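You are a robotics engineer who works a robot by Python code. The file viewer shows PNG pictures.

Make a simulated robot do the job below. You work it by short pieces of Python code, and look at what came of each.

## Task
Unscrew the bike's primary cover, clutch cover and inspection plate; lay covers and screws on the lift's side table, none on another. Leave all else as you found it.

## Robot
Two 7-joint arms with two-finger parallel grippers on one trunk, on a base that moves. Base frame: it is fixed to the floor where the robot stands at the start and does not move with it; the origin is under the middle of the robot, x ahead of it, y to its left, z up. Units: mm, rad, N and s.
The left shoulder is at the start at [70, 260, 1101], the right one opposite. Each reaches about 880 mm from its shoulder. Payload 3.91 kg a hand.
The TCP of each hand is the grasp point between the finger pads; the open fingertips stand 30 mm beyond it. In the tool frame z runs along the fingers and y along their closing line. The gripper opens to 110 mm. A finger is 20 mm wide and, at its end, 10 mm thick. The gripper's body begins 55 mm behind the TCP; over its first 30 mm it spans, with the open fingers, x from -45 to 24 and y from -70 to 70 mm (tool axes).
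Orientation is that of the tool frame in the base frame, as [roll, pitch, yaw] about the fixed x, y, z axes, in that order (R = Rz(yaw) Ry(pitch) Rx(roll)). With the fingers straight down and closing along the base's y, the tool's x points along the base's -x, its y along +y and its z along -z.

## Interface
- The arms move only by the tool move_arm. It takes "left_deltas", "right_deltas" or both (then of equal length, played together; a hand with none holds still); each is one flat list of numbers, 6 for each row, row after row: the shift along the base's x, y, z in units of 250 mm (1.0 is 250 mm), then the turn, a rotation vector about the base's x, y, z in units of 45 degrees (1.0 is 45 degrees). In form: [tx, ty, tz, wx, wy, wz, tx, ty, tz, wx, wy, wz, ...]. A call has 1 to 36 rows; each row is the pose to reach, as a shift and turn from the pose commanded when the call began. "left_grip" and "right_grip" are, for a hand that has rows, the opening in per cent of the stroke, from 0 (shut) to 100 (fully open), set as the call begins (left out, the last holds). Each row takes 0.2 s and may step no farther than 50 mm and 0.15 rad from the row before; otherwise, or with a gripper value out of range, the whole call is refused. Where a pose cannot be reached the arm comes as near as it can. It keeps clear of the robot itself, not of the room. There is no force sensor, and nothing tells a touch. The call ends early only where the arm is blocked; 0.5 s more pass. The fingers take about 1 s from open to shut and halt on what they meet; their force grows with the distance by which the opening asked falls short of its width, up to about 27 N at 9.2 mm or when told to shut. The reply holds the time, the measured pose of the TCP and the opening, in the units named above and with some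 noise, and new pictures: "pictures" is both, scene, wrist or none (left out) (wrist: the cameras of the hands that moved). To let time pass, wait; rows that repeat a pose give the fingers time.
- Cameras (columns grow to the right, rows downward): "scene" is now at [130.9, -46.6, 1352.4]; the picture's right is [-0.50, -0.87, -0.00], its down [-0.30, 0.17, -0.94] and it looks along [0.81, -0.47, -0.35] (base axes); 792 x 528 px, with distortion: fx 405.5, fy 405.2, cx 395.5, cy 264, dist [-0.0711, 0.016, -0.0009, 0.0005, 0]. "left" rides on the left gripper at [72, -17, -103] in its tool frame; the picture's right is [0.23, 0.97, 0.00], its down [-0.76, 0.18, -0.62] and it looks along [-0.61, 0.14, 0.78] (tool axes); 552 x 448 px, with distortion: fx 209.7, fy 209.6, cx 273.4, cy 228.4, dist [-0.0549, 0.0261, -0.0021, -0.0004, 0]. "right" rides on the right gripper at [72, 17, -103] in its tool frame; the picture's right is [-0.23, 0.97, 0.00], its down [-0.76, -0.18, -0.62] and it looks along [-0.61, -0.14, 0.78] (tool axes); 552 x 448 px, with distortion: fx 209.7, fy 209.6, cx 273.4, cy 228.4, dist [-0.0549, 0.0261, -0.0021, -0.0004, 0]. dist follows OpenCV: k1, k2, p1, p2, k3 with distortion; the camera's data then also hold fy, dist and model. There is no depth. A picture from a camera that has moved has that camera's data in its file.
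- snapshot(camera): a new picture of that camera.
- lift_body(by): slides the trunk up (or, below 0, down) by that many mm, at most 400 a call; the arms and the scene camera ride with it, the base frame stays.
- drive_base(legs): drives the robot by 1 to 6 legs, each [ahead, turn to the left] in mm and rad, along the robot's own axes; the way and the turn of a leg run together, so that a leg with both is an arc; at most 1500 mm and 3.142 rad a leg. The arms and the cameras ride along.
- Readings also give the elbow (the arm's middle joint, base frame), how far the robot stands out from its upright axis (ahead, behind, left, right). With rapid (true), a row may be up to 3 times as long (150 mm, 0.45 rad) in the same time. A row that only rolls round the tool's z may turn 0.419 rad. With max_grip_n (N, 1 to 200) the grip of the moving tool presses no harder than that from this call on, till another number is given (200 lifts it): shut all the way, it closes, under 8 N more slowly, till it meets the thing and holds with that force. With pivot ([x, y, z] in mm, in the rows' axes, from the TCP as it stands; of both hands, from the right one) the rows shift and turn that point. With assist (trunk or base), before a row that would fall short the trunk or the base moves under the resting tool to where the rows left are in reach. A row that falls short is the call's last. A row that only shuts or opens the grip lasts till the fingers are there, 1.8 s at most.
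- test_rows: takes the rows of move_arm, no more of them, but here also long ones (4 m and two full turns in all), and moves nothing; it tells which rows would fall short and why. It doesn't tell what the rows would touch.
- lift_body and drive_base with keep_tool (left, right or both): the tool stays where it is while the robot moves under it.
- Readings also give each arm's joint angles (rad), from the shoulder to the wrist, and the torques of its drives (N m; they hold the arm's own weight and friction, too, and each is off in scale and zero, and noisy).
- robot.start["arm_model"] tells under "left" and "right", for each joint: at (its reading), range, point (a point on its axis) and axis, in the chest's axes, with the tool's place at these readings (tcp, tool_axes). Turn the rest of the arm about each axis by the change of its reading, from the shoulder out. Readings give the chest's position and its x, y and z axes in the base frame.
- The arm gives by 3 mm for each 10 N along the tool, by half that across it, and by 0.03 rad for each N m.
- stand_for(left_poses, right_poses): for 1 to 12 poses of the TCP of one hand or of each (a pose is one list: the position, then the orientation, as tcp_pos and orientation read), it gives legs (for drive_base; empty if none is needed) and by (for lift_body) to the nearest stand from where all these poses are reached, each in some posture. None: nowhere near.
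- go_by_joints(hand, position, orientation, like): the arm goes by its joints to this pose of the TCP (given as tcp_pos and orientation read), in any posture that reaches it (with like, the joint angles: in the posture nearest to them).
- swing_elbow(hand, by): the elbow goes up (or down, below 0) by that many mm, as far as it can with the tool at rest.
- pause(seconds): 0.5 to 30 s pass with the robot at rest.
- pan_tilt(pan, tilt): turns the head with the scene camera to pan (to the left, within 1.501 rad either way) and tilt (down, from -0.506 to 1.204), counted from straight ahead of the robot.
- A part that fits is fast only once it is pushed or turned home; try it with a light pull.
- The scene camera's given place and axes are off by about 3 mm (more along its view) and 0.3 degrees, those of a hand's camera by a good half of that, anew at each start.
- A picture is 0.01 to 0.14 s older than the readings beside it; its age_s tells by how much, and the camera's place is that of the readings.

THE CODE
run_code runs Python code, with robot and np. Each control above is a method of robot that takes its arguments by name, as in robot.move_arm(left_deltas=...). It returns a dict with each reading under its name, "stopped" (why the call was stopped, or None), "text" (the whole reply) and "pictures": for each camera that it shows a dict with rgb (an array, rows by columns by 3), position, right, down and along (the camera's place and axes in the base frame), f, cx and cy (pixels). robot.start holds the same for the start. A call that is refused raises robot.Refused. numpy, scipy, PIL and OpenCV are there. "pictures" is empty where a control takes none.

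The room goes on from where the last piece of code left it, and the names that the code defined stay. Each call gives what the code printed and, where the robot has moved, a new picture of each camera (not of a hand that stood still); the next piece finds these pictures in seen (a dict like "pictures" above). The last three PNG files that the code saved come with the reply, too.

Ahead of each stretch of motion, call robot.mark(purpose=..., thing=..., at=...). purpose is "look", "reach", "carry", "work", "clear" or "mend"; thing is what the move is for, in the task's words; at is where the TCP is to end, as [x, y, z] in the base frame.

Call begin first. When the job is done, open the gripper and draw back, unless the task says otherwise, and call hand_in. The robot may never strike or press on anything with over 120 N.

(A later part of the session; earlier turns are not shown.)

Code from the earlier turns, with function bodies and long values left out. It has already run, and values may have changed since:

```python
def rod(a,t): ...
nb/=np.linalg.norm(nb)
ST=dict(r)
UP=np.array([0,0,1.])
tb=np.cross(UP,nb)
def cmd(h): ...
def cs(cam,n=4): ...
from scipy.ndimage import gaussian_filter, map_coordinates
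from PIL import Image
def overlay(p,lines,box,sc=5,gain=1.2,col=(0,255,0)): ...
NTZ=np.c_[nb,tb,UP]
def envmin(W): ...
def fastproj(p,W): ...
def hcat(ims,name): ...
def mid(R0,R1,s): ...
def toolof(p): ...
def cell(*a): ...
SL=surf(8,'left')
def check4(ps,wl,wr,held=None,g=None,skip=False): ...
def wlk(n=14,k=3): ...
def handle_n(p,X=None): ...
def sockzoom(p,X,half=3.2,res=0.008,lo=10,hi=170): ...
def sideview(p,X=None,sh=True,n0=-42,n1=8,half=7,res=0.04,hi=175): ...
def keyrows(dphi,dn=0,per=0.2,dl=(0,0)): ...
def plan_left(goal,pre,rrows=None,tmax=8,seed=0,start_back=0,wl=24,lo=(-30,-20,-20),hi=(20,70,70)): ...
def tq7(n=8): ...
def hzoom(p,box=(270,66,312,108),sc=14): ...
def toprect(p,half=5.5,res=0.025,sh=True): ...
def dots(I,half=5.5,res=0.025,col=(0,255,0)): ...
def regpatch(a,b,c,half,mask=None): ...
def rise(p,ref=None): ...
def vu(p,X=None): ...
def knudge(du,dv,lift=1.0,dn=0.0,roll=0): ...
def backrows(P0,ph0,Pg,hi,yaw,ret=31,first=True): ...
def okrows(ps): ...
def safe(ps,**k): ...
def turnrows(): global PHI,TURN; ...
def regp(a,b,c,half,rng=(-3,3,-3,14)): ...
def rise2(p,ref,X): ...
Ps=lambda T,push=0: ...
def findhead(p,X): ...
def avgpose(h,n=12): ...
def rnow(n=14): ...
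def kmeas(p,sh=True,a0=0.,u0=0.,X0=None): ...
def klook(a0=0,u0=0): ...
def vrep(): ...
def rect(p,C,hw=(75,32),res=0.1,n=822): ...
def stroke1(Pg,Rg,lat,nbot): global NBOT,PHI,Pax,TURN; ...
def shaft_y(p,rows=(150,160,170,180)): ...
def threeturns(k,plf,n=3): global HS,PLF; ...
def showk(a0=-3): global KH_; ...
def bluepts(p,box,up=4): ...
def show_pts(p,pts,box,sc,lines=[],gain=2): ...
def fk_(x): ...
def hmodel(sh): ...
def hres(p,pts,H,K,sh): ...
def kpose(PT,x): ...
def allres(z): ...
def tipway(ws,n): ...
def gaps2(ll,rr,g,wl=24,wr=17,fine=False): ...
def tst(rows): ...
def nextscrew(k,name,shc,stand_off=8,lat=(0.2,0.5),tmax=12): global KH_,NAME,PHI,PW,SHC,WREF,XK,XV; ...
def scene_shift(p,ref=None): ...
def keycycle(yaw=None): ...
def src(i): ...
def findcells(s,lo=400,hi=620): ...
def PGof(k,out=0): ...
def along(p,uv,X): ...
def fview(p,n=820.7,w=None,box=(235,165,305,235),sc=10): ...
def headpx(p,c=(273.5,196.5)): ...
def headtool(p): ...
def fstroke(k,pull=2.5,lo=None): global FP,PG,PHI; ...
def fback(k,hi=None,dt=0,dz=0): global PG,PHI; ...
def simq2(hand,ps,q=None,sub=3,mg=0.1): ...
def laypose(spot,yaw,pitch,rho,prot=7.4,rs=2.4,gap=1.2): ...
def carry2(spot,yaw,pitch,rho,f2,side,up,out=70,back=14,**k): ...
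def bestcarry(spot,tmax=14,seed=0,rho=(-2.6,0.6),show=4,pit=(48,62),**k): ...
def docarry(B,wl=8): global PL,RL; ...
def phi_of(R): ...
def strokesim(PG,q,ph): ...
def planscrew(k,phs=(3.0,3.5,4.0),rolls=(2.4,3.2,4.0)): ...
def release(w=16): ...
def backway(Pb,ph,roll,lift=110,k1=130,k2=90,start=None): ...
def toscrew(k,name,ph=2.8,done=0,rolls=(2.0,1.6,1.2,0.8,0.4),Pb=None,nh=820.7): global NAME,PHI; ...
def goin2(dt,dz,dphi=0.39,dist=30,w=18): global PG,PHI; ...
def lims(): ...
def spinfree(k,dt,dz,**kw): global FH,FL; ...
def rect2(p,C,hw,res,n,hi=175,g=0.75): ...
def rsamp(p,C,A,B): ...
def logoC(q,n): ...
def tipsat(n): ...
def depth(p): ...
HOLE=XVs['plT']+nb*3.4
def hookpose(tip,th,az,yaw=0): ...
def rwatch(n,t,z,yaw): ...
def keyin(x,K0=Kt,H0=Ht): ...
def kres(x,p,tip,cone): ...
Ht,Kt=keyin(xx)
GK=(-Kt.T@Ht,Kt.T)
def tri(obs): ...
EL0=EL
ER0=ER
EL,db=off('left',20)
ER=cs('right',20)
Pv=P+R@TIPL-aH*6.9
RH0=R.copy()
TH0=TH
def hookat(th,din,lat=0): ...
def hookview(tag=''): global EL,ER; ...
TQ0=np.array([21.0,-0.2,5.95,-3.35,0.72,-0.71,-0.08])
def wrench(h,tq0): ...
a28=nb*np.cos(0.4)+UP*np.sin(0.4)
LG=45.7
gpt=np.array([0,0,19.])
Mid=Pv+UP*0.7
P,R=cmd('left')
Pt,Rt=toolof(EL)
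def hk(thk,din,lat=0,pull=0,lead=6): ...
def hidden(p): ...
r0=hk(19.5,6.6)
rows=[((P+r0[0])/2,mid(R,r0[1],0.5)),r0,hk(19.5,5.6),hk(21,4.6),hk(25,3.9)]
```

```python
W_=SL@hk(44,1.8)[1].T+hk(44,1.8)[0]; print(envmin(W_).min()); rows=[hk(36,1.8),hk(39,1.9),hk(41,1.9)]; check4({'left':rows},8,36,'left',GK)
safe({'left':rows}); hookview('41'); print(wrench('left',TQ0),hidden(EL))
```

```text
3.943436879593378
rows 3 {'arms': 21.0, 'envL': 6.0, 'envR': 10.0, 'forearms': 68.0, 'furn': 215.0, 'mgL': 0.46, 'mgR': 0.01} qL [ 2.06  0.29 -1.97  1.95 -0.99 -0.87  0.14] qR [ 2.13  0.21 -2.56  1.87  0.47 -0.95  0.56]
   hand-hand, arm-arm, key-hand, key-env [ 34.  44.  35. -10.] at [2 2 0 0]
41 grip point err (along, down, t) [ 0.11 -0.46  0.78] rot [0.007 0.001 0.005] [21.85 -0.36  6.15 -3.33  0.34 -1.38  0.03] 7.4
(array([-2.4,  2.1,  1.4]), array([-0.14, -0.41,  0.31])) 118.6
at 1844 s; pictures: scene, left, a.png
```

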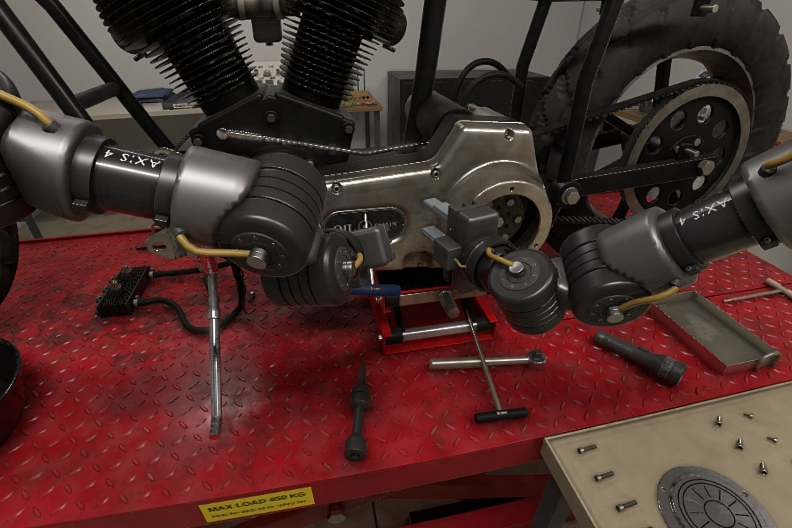

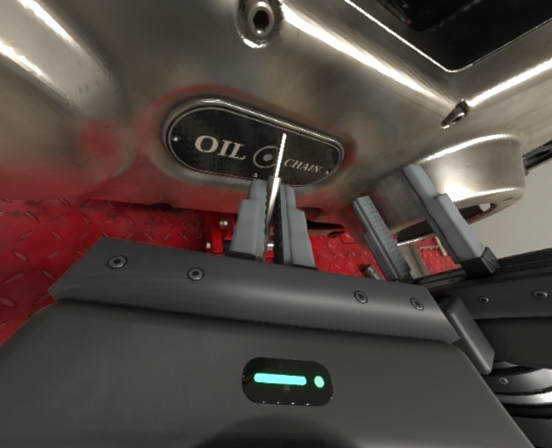

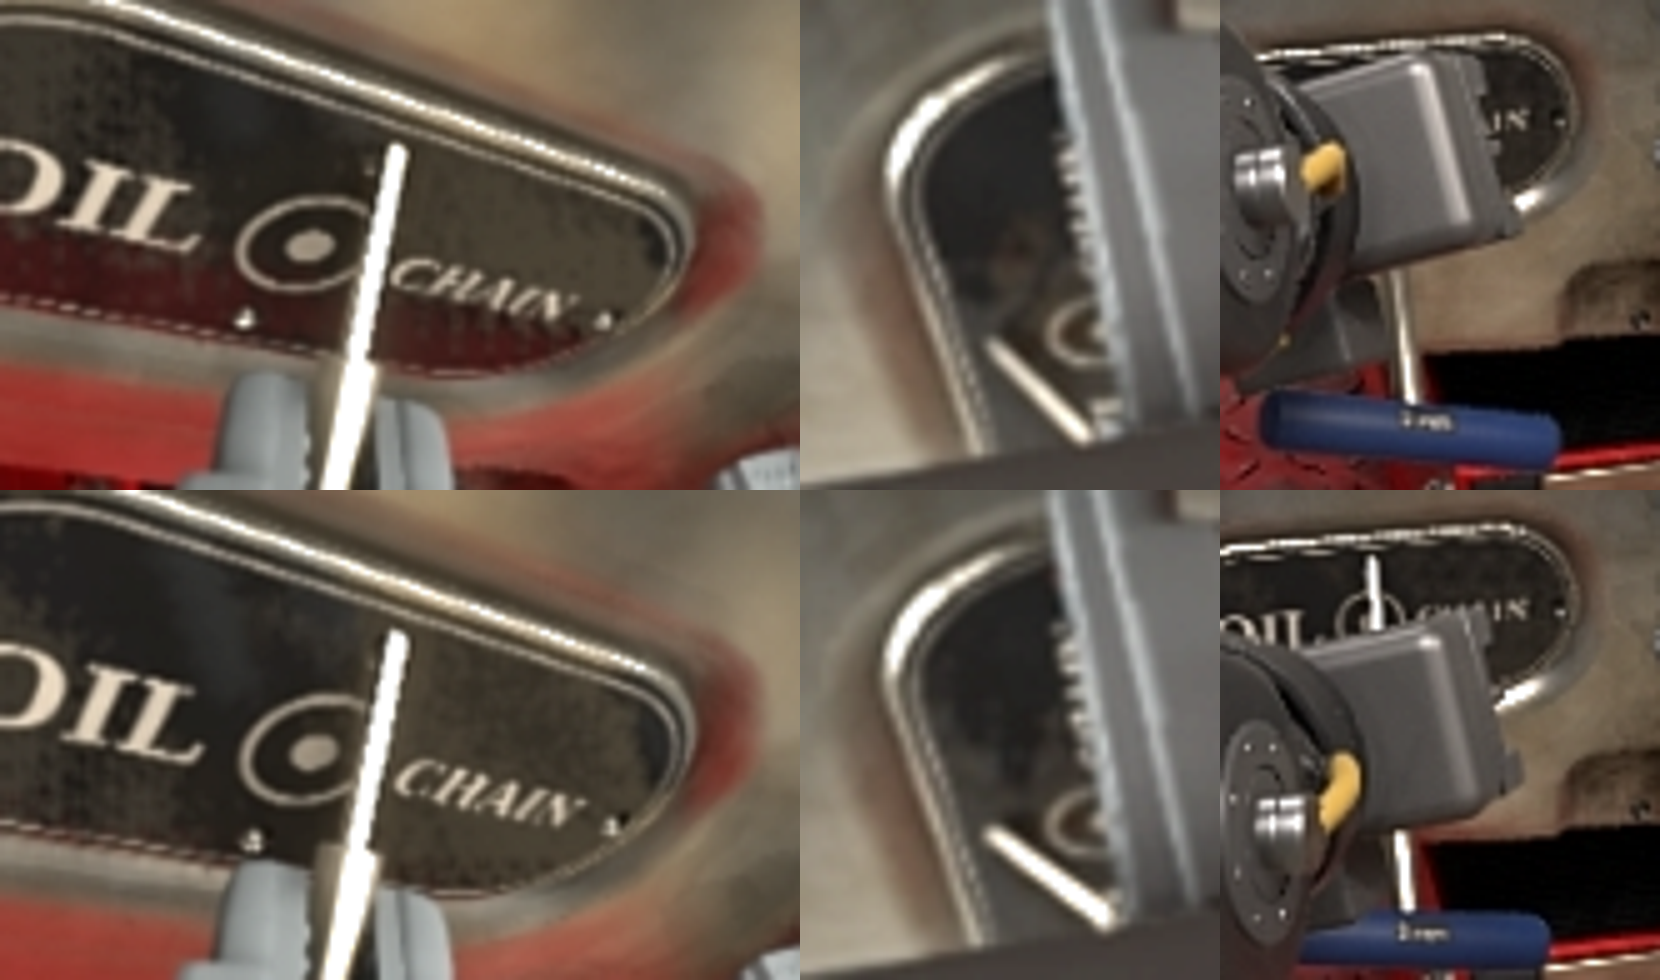

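```python
Hr=HOLE+NTZ@np.array([2.6,1.4,-0.6])
def bitang(p):
    im=np.asarray(p['rgb'],np.float32).mean(-1); u=np.array([290.2,238.2]); best=[]
    for th in np.arange(5,60,0.5):
        a=nb*np.cos(np.radians(th))+UP*np.sin(np.radians(th)); uv=fastproj(p,Hr-a*np.arange(2,24,0.5)[:,None]); uv=uv-fastproj(p,Hr[None])+u; d=uv[-1]-uv[0]; nn=np.array([d[1],-d[0]])/np.linalg.norm(d)
        best.append((max(map_coordinates(im,(uv+nn*o)[:,::-1].T,order=1).mean() for o in np.arange(-2,2,0.2)),th))
    return max(best)[1]
print(bitang(ER),bitang(ER0))
hcat([overlay(q,[],(268,122,302,185),13,gain=1.3) for q in(EL0,EL)]+[overlay(EL,[],(270,122,298,150),28,gain=3)],'b.png')
```

```text
40.0 15.0
at 1844 s; pictures: b.png
```

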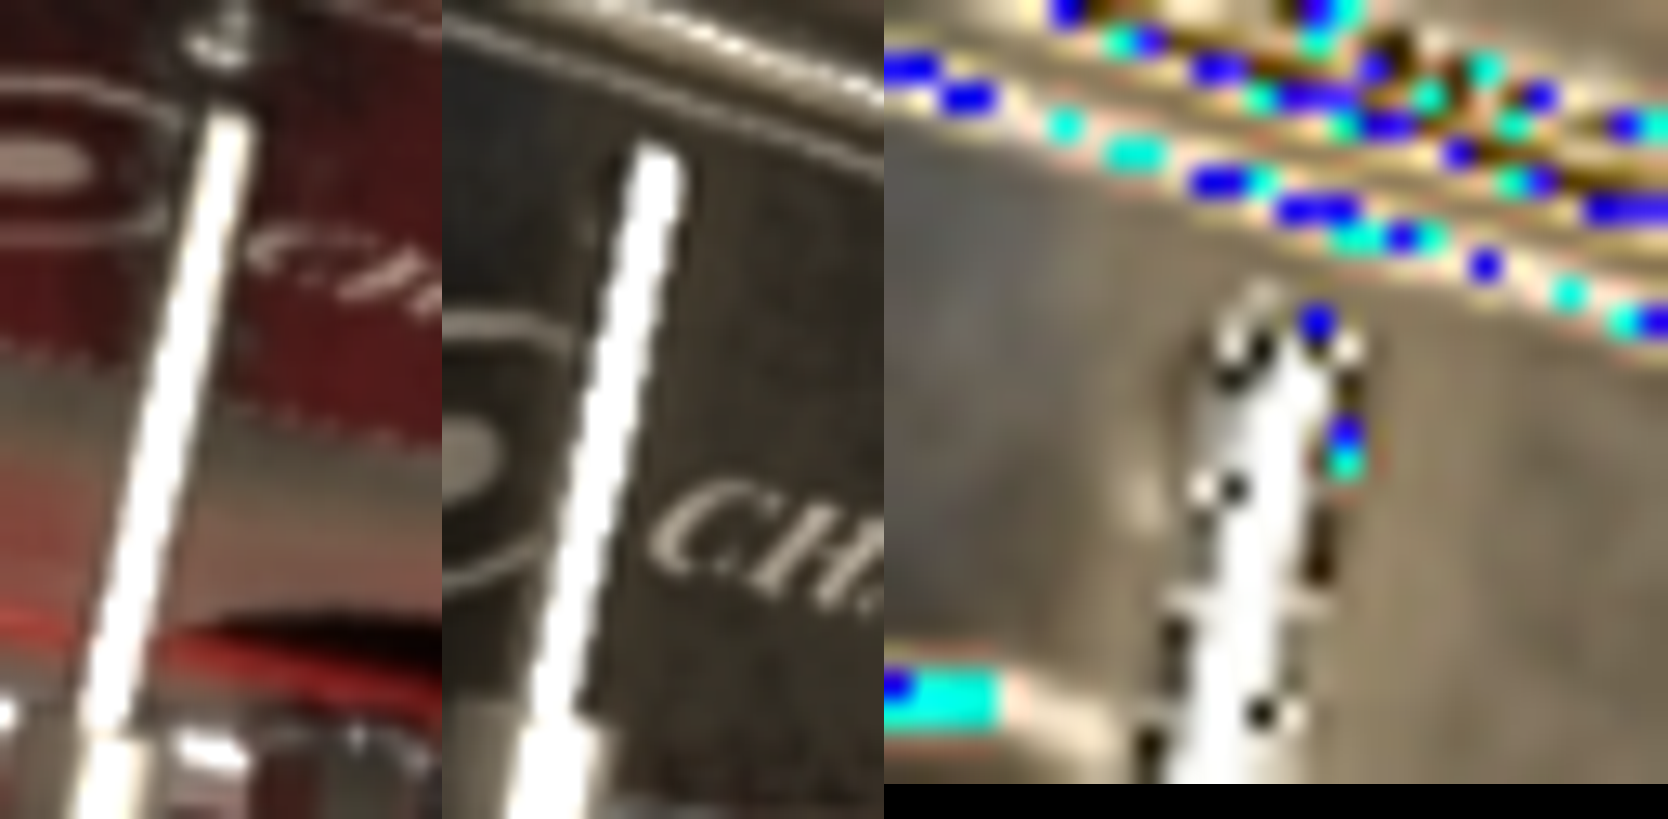

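```python
TQ1=np.array(ST['left_joint torques'])
safe({'left':[hk(42.5,2.0),hk(44.5,2.1)]}); hookview('44.5'); print(wrench('left',TQ1),hidden(EL),bitang(ER))
```

```text
44.5 grip point err (along, down, t) [-1.24  0.17  1.75] rot [0.001 0.005 0.004] [21.71  0.3   6.55 -2.53  0.34 -1.51 -0.05] 7.4
(array([-2.6,  1.9,  0.7]), array([-0.06, -0.13, -0.16])) 118.6 43.5
at 1845 s; pictures: scene, left, a.png
```

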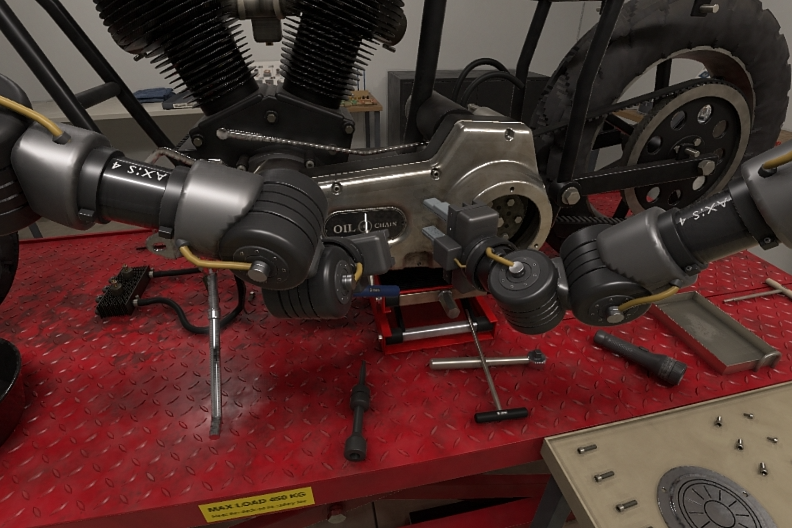

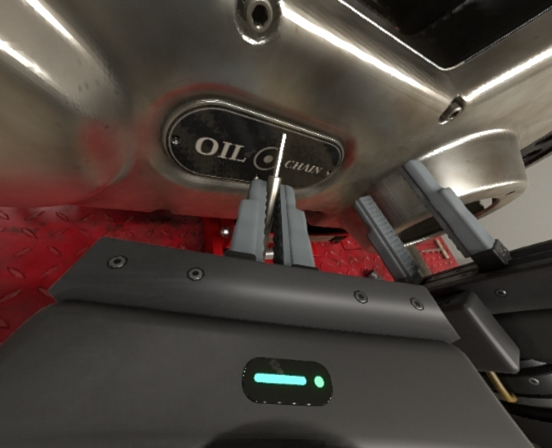

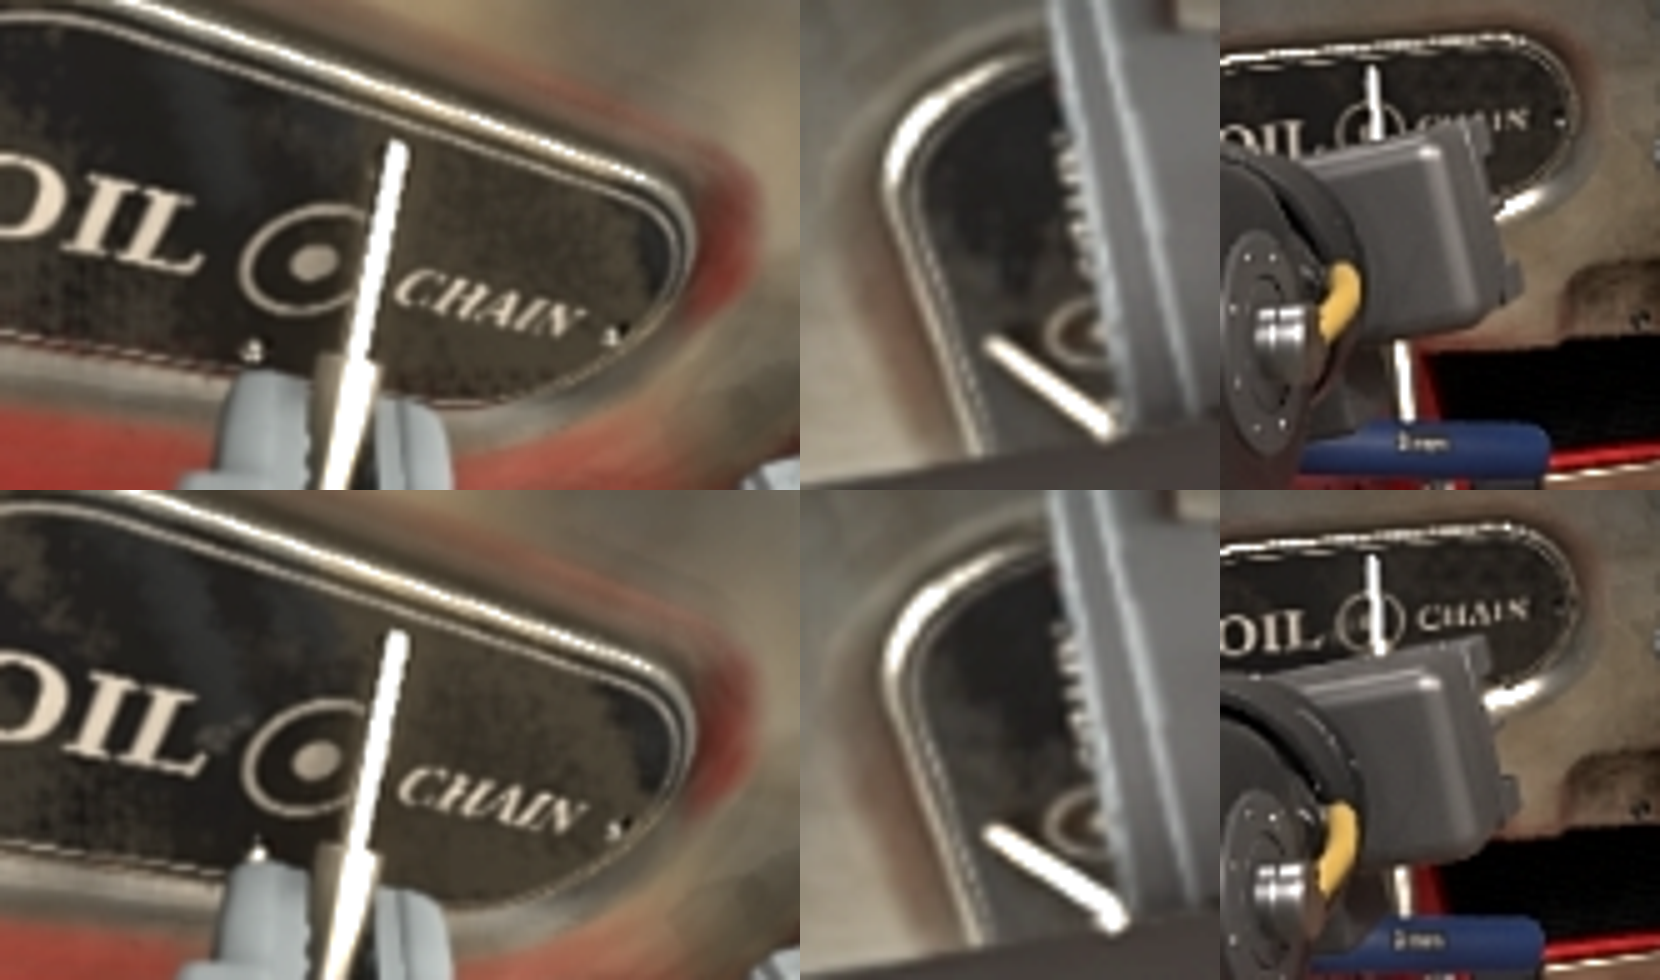

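```python
import inspect, datetime
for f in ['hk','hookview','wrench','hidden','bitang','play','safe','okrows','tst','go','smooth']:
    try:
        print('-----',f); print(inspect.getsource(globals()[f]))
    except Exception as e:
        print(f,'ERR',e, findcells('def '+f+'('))
```

```text
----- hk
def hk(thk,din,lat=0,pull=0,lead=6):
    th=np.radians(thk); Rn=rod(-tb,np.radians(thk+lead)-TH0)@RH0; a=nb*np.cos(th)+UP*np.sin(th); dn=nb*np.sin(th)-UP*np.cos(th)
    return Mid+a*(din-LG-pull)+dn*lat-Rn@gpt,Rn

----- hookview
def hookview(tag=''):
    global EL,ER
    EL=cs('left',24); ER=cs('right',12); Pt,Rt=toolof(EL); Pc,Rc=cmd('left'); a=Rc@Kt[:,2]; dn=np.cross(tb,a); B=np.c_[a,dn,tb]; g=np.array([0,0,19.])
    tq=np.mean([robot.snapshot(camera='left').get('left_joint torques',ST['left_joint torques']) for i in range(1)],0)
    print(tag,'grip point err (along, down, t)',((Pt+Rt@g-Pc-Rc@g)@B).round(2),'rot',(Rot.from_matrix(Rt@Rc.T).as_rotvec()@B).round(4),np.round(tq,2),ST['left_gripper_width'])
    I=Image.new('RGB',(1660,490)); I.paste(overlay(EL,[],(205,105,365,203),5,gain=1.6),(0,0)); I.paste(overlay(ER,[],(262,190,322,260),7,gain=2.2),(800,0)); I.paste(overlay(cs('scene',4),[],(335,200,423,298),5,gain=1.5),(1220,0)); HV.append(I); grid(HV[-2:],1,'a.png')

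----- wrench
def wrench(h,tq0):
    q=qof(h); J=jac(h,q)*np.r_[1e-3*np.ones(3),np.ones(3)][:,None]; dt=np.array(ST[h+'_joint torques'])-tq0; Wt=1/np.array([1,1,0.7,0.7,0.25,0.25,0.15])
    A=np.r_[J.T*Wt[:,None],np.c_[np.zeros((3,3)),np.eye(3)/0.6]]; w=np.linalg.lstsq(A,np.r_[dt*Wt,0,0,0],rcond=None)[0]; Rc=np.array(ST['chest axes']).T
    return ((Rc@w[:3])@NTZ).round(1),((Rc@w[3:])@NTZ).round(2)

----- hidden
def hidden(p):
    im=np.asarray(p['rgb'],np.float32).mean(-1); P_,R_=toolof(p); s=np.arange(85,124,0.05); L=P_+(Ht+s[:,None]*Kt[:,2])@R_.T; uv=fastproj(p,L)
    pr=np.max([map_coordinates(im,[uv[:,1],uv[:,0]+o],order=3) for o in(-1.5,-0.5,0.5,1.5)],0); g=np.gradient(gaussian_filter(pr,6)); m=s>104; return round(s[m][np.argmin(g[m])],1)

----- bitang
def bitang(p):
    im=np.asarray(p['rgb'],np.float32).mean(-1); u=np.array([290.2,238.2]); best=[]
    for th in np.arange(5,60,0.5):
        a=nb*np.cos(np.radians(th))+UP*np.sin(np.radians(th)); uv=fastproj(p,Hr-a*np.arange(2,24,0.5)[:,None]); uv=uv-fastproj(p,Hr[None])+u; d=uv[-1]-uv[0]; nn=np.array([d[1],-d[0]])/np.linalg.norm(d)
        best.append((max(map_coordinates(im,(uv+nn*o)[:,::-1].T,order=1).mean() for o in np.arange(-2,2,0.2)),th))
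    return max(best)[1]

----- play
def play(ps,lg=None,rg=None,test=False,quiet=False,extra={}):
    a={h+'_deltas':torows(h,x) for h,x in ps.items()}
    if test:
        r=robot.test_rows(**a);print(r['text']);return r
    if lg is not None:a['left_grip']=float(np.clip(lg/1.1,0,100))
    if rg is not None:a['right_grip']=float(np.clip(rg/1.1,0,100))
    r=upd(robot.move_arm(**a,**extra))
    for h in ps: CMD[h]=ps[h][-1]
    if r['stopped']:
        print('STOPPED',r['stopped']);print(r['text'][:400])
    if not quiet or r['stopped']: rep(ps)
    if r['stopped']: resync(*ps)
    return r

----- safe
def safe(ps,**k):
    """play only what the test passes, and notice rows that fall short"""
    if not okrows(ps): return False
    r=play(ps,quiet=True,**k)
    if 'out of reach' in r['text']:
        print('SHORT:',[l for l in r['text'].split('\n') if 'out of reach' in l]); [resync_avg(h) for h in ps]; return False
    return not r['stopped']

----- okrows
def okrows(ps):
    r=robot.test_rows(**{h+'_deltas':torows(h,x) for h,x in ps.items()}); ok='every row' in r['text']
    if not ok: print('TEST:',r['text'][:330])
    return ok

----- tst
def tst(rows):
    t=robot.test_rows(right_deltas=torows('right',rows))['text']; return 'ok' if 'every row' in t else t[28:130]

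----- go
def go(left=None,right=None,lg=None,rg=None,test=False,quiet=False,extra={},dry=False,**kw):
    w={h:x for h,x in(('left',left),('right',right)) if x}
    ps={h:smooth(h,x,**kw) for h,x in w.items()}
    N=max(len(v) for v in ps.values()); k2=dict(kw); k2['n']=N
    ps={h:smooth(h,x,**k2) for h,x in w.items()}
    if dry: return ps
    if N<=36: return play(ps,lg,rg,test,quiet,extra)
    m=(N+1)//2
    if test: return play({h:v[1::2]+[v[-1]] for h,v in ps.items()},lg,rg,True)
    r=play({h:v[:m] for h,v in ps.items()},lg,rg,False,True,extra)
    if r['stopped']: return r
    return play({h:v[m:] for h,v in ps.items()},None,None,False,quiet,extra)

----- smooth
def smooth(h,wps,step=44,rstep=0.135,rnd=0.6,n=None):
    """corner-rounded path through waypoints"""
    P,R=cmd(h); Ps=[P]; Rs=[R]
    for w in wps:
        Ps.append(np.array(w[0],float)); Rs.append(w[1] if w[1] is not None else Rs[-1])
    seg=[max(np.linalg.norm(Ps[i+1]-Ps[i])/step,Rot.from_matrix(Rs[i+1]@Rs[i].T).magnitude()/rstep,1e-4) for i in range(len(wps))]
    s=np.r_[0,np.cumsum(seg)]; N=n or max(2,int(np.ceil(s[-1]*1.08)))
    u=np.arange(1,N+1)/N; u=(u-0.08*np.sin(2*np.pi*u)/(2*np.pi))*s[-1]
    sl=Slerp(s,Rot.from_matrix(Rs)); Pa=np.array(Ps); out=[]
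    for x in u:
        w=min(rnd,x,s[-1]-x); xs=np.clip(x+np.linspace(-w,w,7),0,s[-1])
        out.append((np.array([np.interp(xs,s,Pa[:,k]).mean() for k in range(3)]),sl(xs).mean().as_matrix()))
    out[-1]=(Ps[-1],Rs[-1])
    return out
at 1845 s; pictures: none, as the robot has not moved
```

```python
hookview('now')
S=cs('scene',4); Image.fromarray(np.asarray(S['rgb']).astype(np.uint8)).resize((1584,1056),Image.LANCZOS).save('b.png')
hcat([Image.fromarray(np.asarray(EL['rgb']).astype(np.uint8)).resize((828,672),Image.LANCZOS),Image.fromarray(np.asarray(ER['rgb']).astype(np.uint8)).resize((828,672),Image.LANCZOS)],'c.png')
print(hidden(EL),bitang(ER),wrench('left',TQ1))
print(len(CELLS) if 'CELLS' in globals() else '')
```

```text
now grip point err (along, down, t) [-1.24  0.17  1.75] rot [0.001 0.005 0.004] [21.71  0.3   6.55 -2.53  0.34 -1.51 -0.05] 7.4
118.6 43.5 (array([-2.6,  1.9,  0.7]), array([-0.06, -0.13, -0.16]))
at 1845 s; pictures: a.png, b.png, c.png
```

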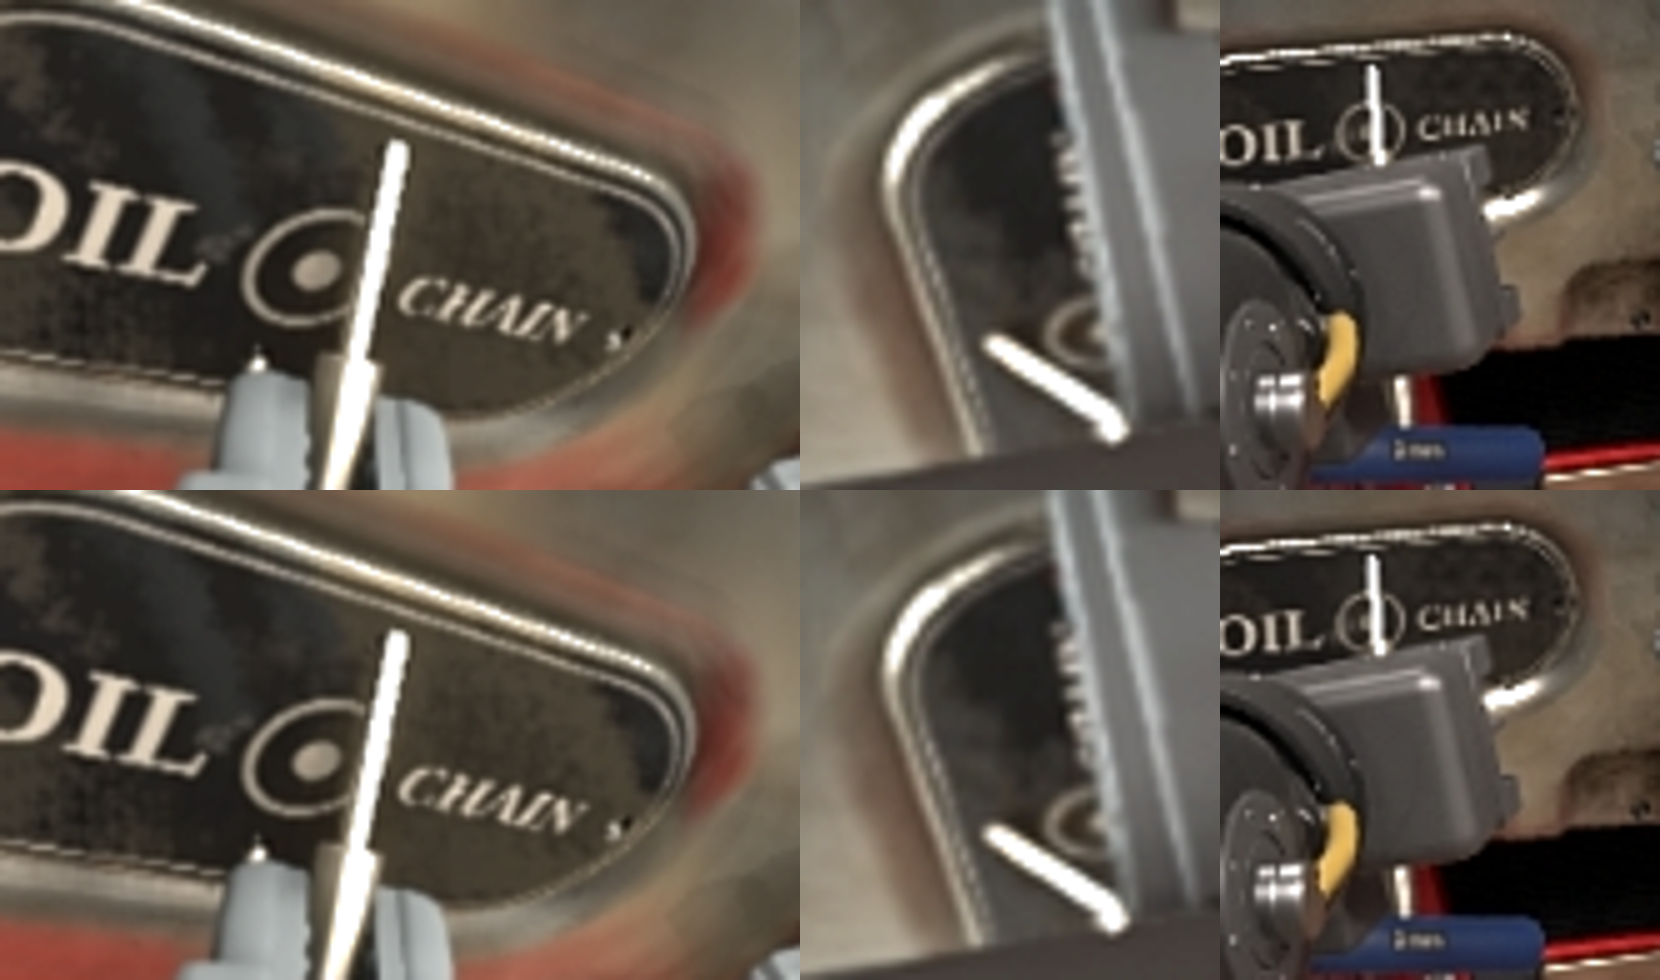

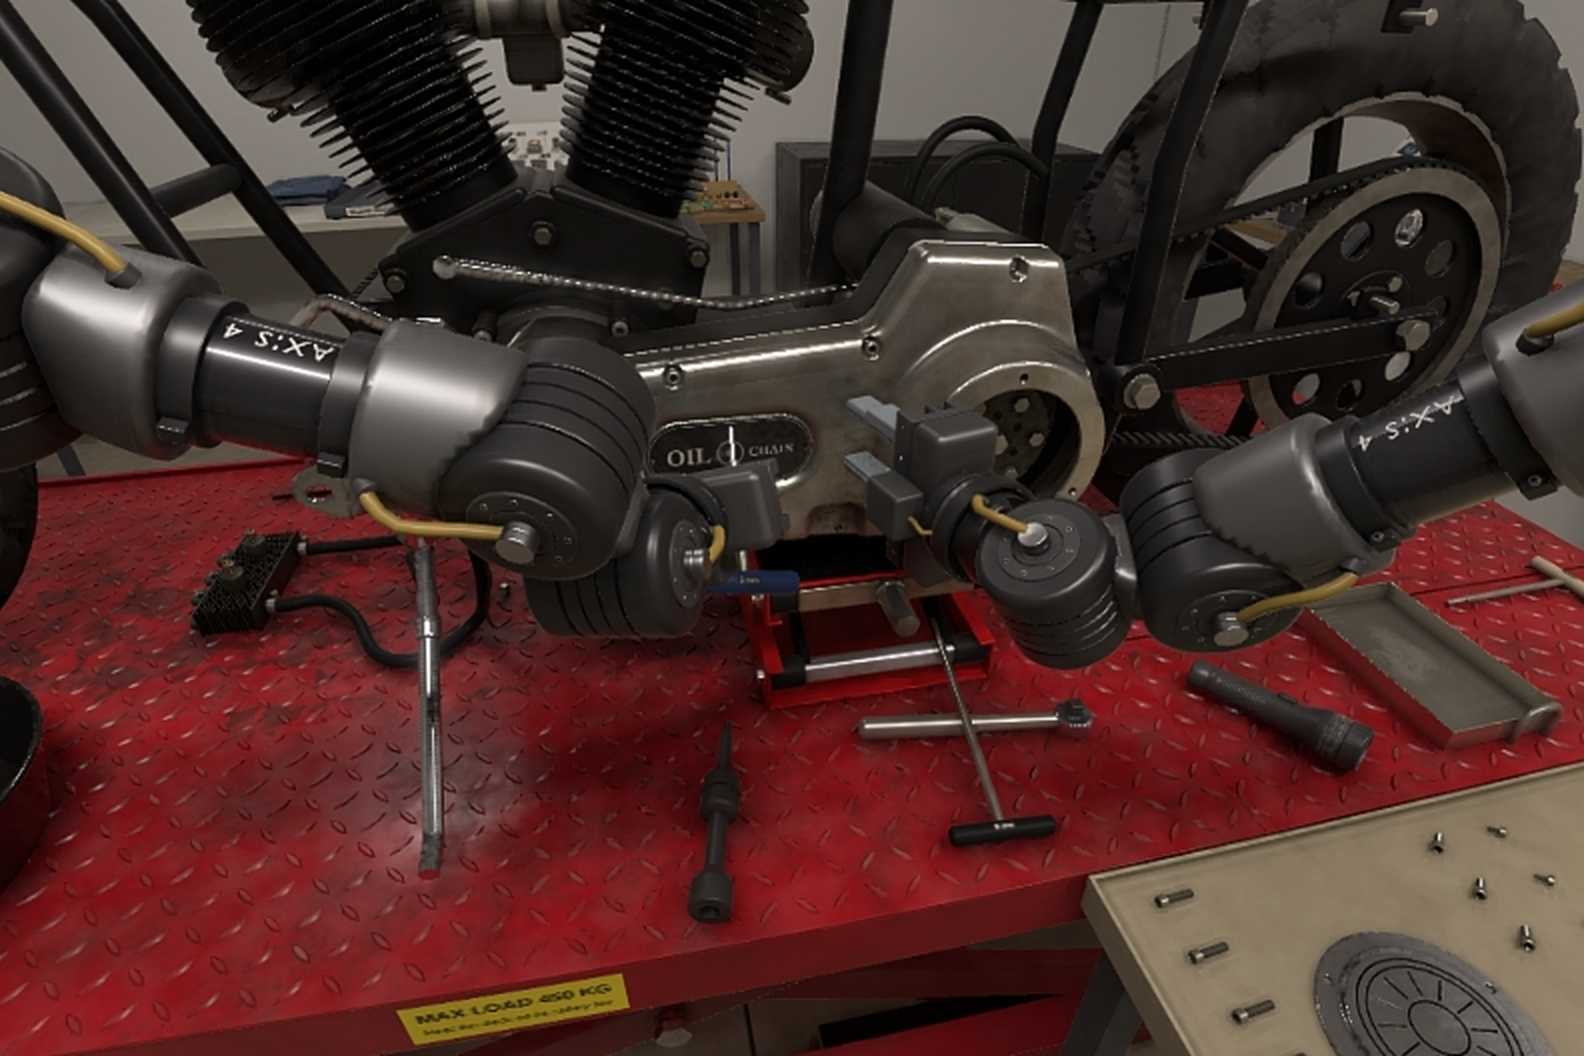

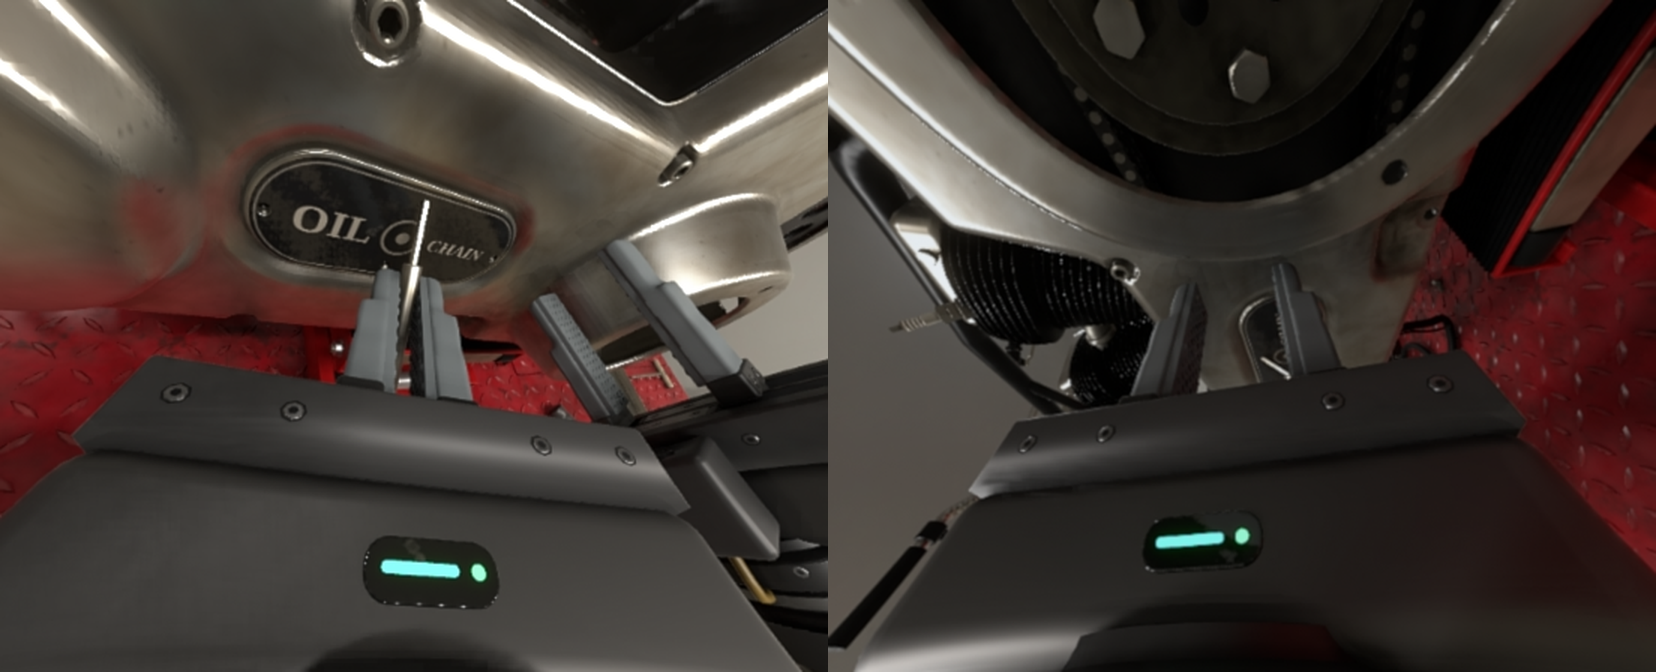

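```python
ids=findcells('hk(')
print(ids)
for i in ids[-6:-2]:
    print('=====',i); print(src(i))
```

```text
[]
at 1845 s; pictures: none, as the robot has not moved
```

```python
import linecache
ks=sorted(int(k[4:]) for k in linecache.cache if k.startswith('code') and k[4:].isdigit()); print(ks[-5:])
ids=findcells('hk(',600,900); print(ids)
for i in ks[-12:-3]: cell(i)
```

```text
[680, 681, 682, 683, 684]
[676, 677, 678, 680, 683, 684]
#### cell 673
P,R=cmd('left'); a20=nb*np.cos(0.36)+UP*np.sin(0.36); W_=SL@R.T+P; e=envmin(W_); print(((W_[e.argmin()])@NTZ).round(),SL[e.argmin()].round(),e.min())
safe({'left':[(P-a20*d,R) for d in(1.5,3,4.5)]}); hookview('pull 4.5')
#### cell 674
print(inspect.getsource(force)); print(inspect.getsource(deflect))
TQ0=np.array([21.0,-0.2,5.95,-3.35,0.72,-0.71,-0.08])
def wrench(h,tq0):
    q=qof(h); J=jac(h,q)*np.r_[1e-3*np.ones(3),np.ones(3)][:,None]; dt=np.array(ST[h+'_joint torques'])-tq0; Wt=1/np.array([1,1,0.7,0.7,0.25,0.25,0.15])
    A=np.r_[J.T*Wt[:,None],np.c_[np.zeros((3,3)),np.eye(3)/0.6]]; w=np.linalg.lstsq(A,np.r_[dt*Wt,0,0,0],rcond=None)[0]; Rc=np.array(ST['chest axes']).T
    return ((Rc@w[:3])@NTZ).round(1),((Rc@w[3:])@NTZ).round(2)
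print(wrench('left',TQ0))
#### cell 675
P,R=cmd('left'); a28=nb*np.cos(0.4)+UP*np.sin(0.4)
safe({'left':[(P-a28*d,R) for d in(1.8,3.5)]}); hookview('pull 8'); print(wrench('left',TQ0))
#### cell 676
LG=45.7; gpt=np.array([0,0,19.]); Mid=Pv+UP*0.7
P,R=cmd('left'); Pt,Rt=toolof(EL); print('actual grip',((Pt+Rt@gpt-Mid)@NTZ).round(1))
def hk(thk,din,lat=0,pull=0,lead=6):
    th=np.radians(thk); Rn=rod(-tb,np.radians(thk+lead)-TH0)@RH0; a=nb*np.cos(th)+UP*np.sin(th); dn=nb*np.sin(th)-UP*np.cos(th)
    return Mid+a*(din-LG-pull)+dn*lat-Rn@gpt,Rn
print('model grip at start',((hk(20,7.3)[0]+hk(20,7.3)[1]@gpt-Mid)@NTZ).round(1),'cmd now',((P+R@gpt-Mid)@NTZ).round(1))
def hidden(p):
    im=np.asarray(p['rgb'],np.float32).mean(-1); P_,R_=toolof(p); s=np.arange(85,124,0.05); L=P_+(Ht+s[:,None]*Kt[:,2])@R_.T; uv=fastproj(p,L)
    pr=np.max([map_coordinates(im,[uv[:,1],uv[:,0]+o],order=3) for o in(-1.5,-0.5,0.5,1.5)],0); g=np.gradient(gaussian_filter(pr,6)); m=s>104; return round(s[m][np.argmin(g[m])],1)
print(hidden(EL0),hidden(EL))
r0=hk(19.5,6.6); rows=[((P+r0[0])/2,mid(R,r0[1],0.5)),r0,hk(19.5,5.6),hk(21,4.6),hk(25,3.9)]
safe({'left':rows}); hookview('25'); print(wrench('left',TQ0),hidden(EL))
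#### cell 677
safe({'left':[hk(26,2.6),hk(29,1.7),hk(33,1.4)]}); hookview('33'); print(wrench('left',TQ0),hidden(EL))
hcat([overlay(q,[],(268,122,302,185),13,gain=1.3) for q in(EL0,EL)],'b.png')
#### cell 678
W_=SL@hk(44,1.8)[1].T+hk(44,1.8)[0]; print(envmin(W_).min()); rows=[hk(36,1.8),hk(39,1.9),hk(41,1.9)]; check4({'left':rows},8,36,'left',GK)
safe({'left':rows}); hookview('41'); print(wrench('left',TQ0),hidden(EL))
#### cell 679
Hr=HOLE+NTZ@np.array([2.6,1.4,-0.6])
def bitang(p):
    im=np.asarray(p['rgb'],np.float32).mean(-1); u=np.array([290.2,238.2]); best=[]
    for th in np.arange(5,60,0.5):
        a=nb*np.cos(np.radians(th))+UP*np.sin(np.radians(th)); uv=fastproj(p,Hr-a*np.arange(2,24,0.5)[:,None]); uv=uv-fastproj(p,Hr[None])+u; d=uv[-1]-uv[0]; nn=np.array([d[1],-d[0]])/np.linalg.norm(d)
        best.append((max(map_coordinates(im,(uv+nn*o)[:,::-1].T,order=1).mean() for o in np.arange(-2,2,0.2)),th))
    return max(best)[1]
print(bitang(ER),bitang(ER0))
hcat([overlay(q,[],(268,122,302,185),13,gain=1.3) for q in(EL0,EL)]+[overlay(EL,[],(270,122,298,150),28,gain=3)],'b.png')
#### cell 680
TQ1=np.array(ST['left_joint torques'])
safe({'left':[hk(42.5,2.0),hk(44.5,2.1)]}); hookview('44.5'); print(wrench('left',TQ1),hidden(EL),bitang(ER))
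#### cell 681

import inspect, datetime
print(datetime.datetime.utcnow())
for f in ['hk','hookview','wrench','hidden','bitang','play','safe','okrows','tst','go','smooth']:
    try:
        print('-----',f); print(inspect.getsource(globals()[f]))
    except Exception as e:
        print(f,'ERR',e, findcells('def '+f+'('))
at 1845 s; pictures: none, as the robot has not moved
```

```python
print(ks[:3],len(ks))
robot.mark(purpose='work',thing='inspection plate',at=[float(x) for x in hk(44.5,4.2)[0]])
TQ1=np.array(ST['left_joint torques'])
print(envmin(SL@hk(44.5,4.2)[1].T+hk(44.5,4.2)[0]).min())
safe({'left':[hk(44.5,3.2),hk(44.5,4.2)]}); hookview('44.5/4.2'); print(wrench('left',TQ1),hidden(EL),bitang(ER))
```

```text
[0, 1, 2] 685
1.981524866684481
44.5/4.2 grip point err (along, down, t) [-1.82 -0.29  0.96] rot [-0.     0.007  0.009] [25.36  2.21  7.53 -5.68  0.46 -2.72 -0.15] 7.4
(array([ 7.8, -2.1,  5.2]), array([ 0.07,  0.11, -0.2 ])) 118.6 43.0
at 1846 s; pictures: scene, a.png
```

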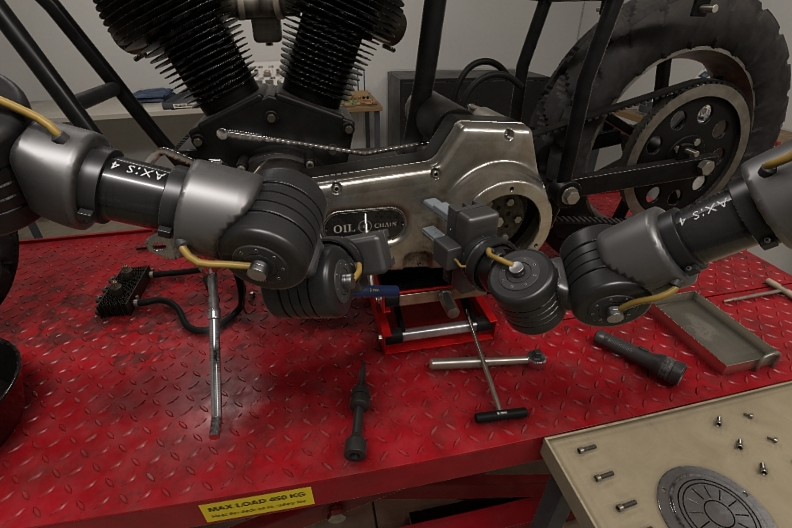

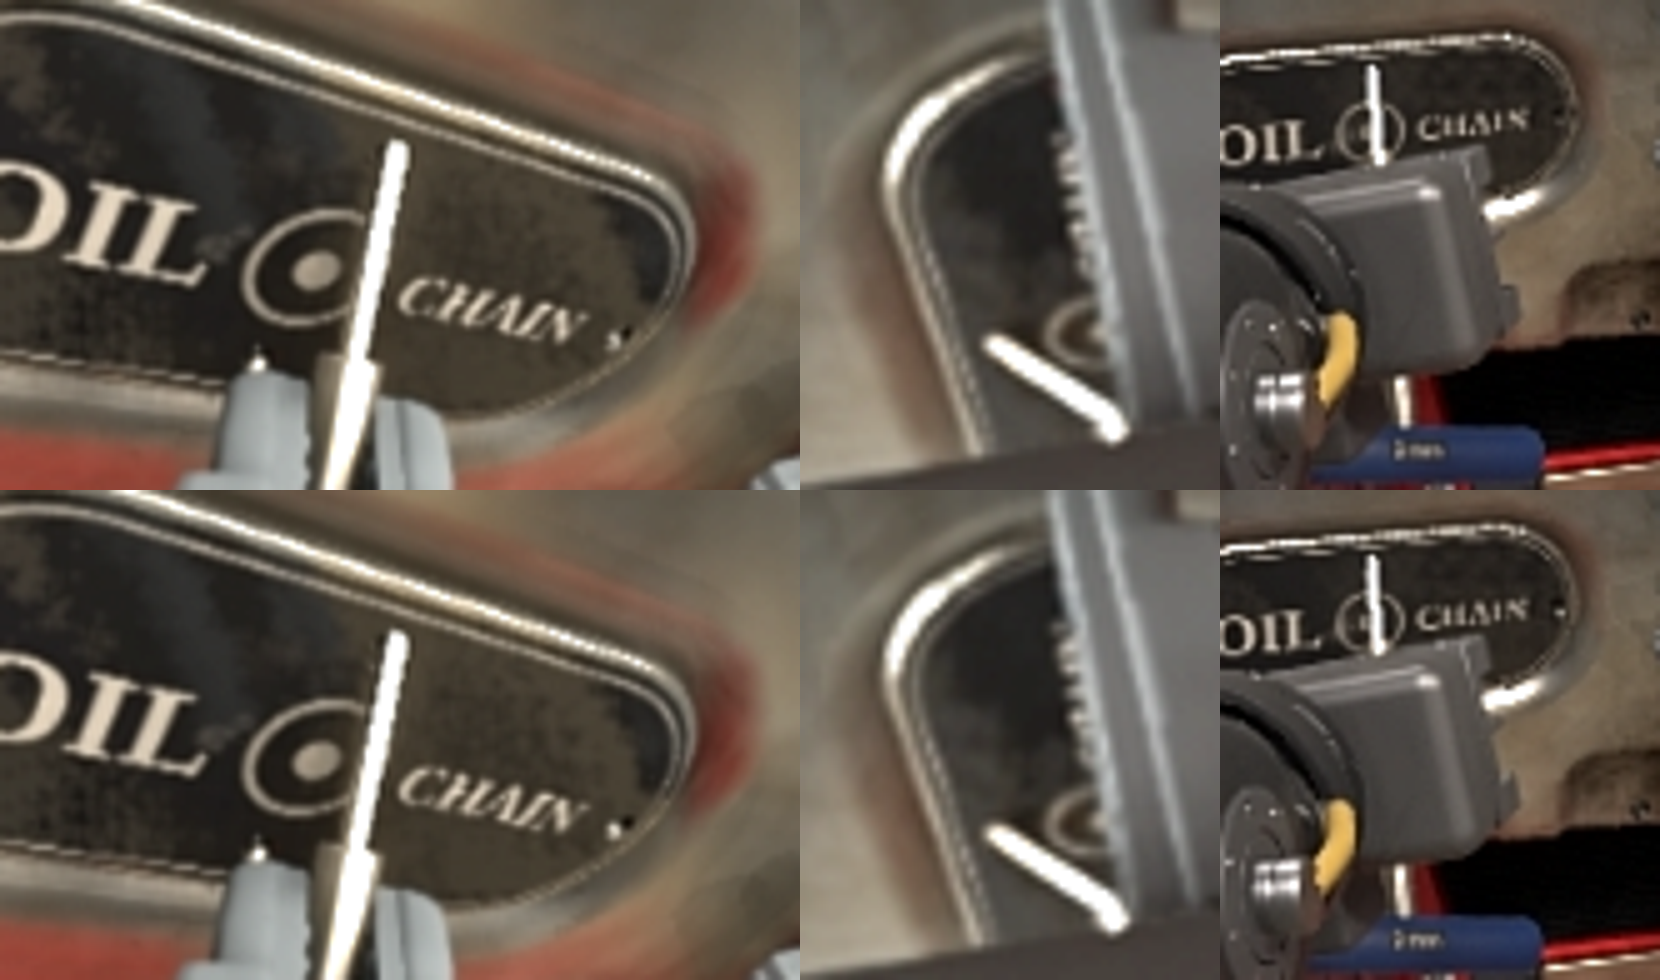

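```python
robot.mark(purpose='work',thing='inspection plate',at=[float(x) for x in hk(48,2.5,lead=7)[0]])
print(envmin(SL@hk(48,3.2,lead=7)[1].T+hk(48,3.2,lead=7)[0]).min())
safe({'left':[hk(46.5,3.8,lead=7),hk(48,3.2,lead=7)]}); hookview('48/3.2'); print(wrench('left',TQ1),hidden(EL),bitang(ER))
```

```text
1.036521370569858
48/3.2 grip point err (along, down, t) [-1.42  0.75  0.9 ] rot [0.004 0.002 0.011] [24.22  1.03  6.87 -4.33  0.14 -2.66  0.  ] 7.4
(array([2.9, 0.2, 3.3]), array([-0.12, -0.29,  0.11])) 119.1 47.5
at 1847 s; pictures: scene, left, a.png
```

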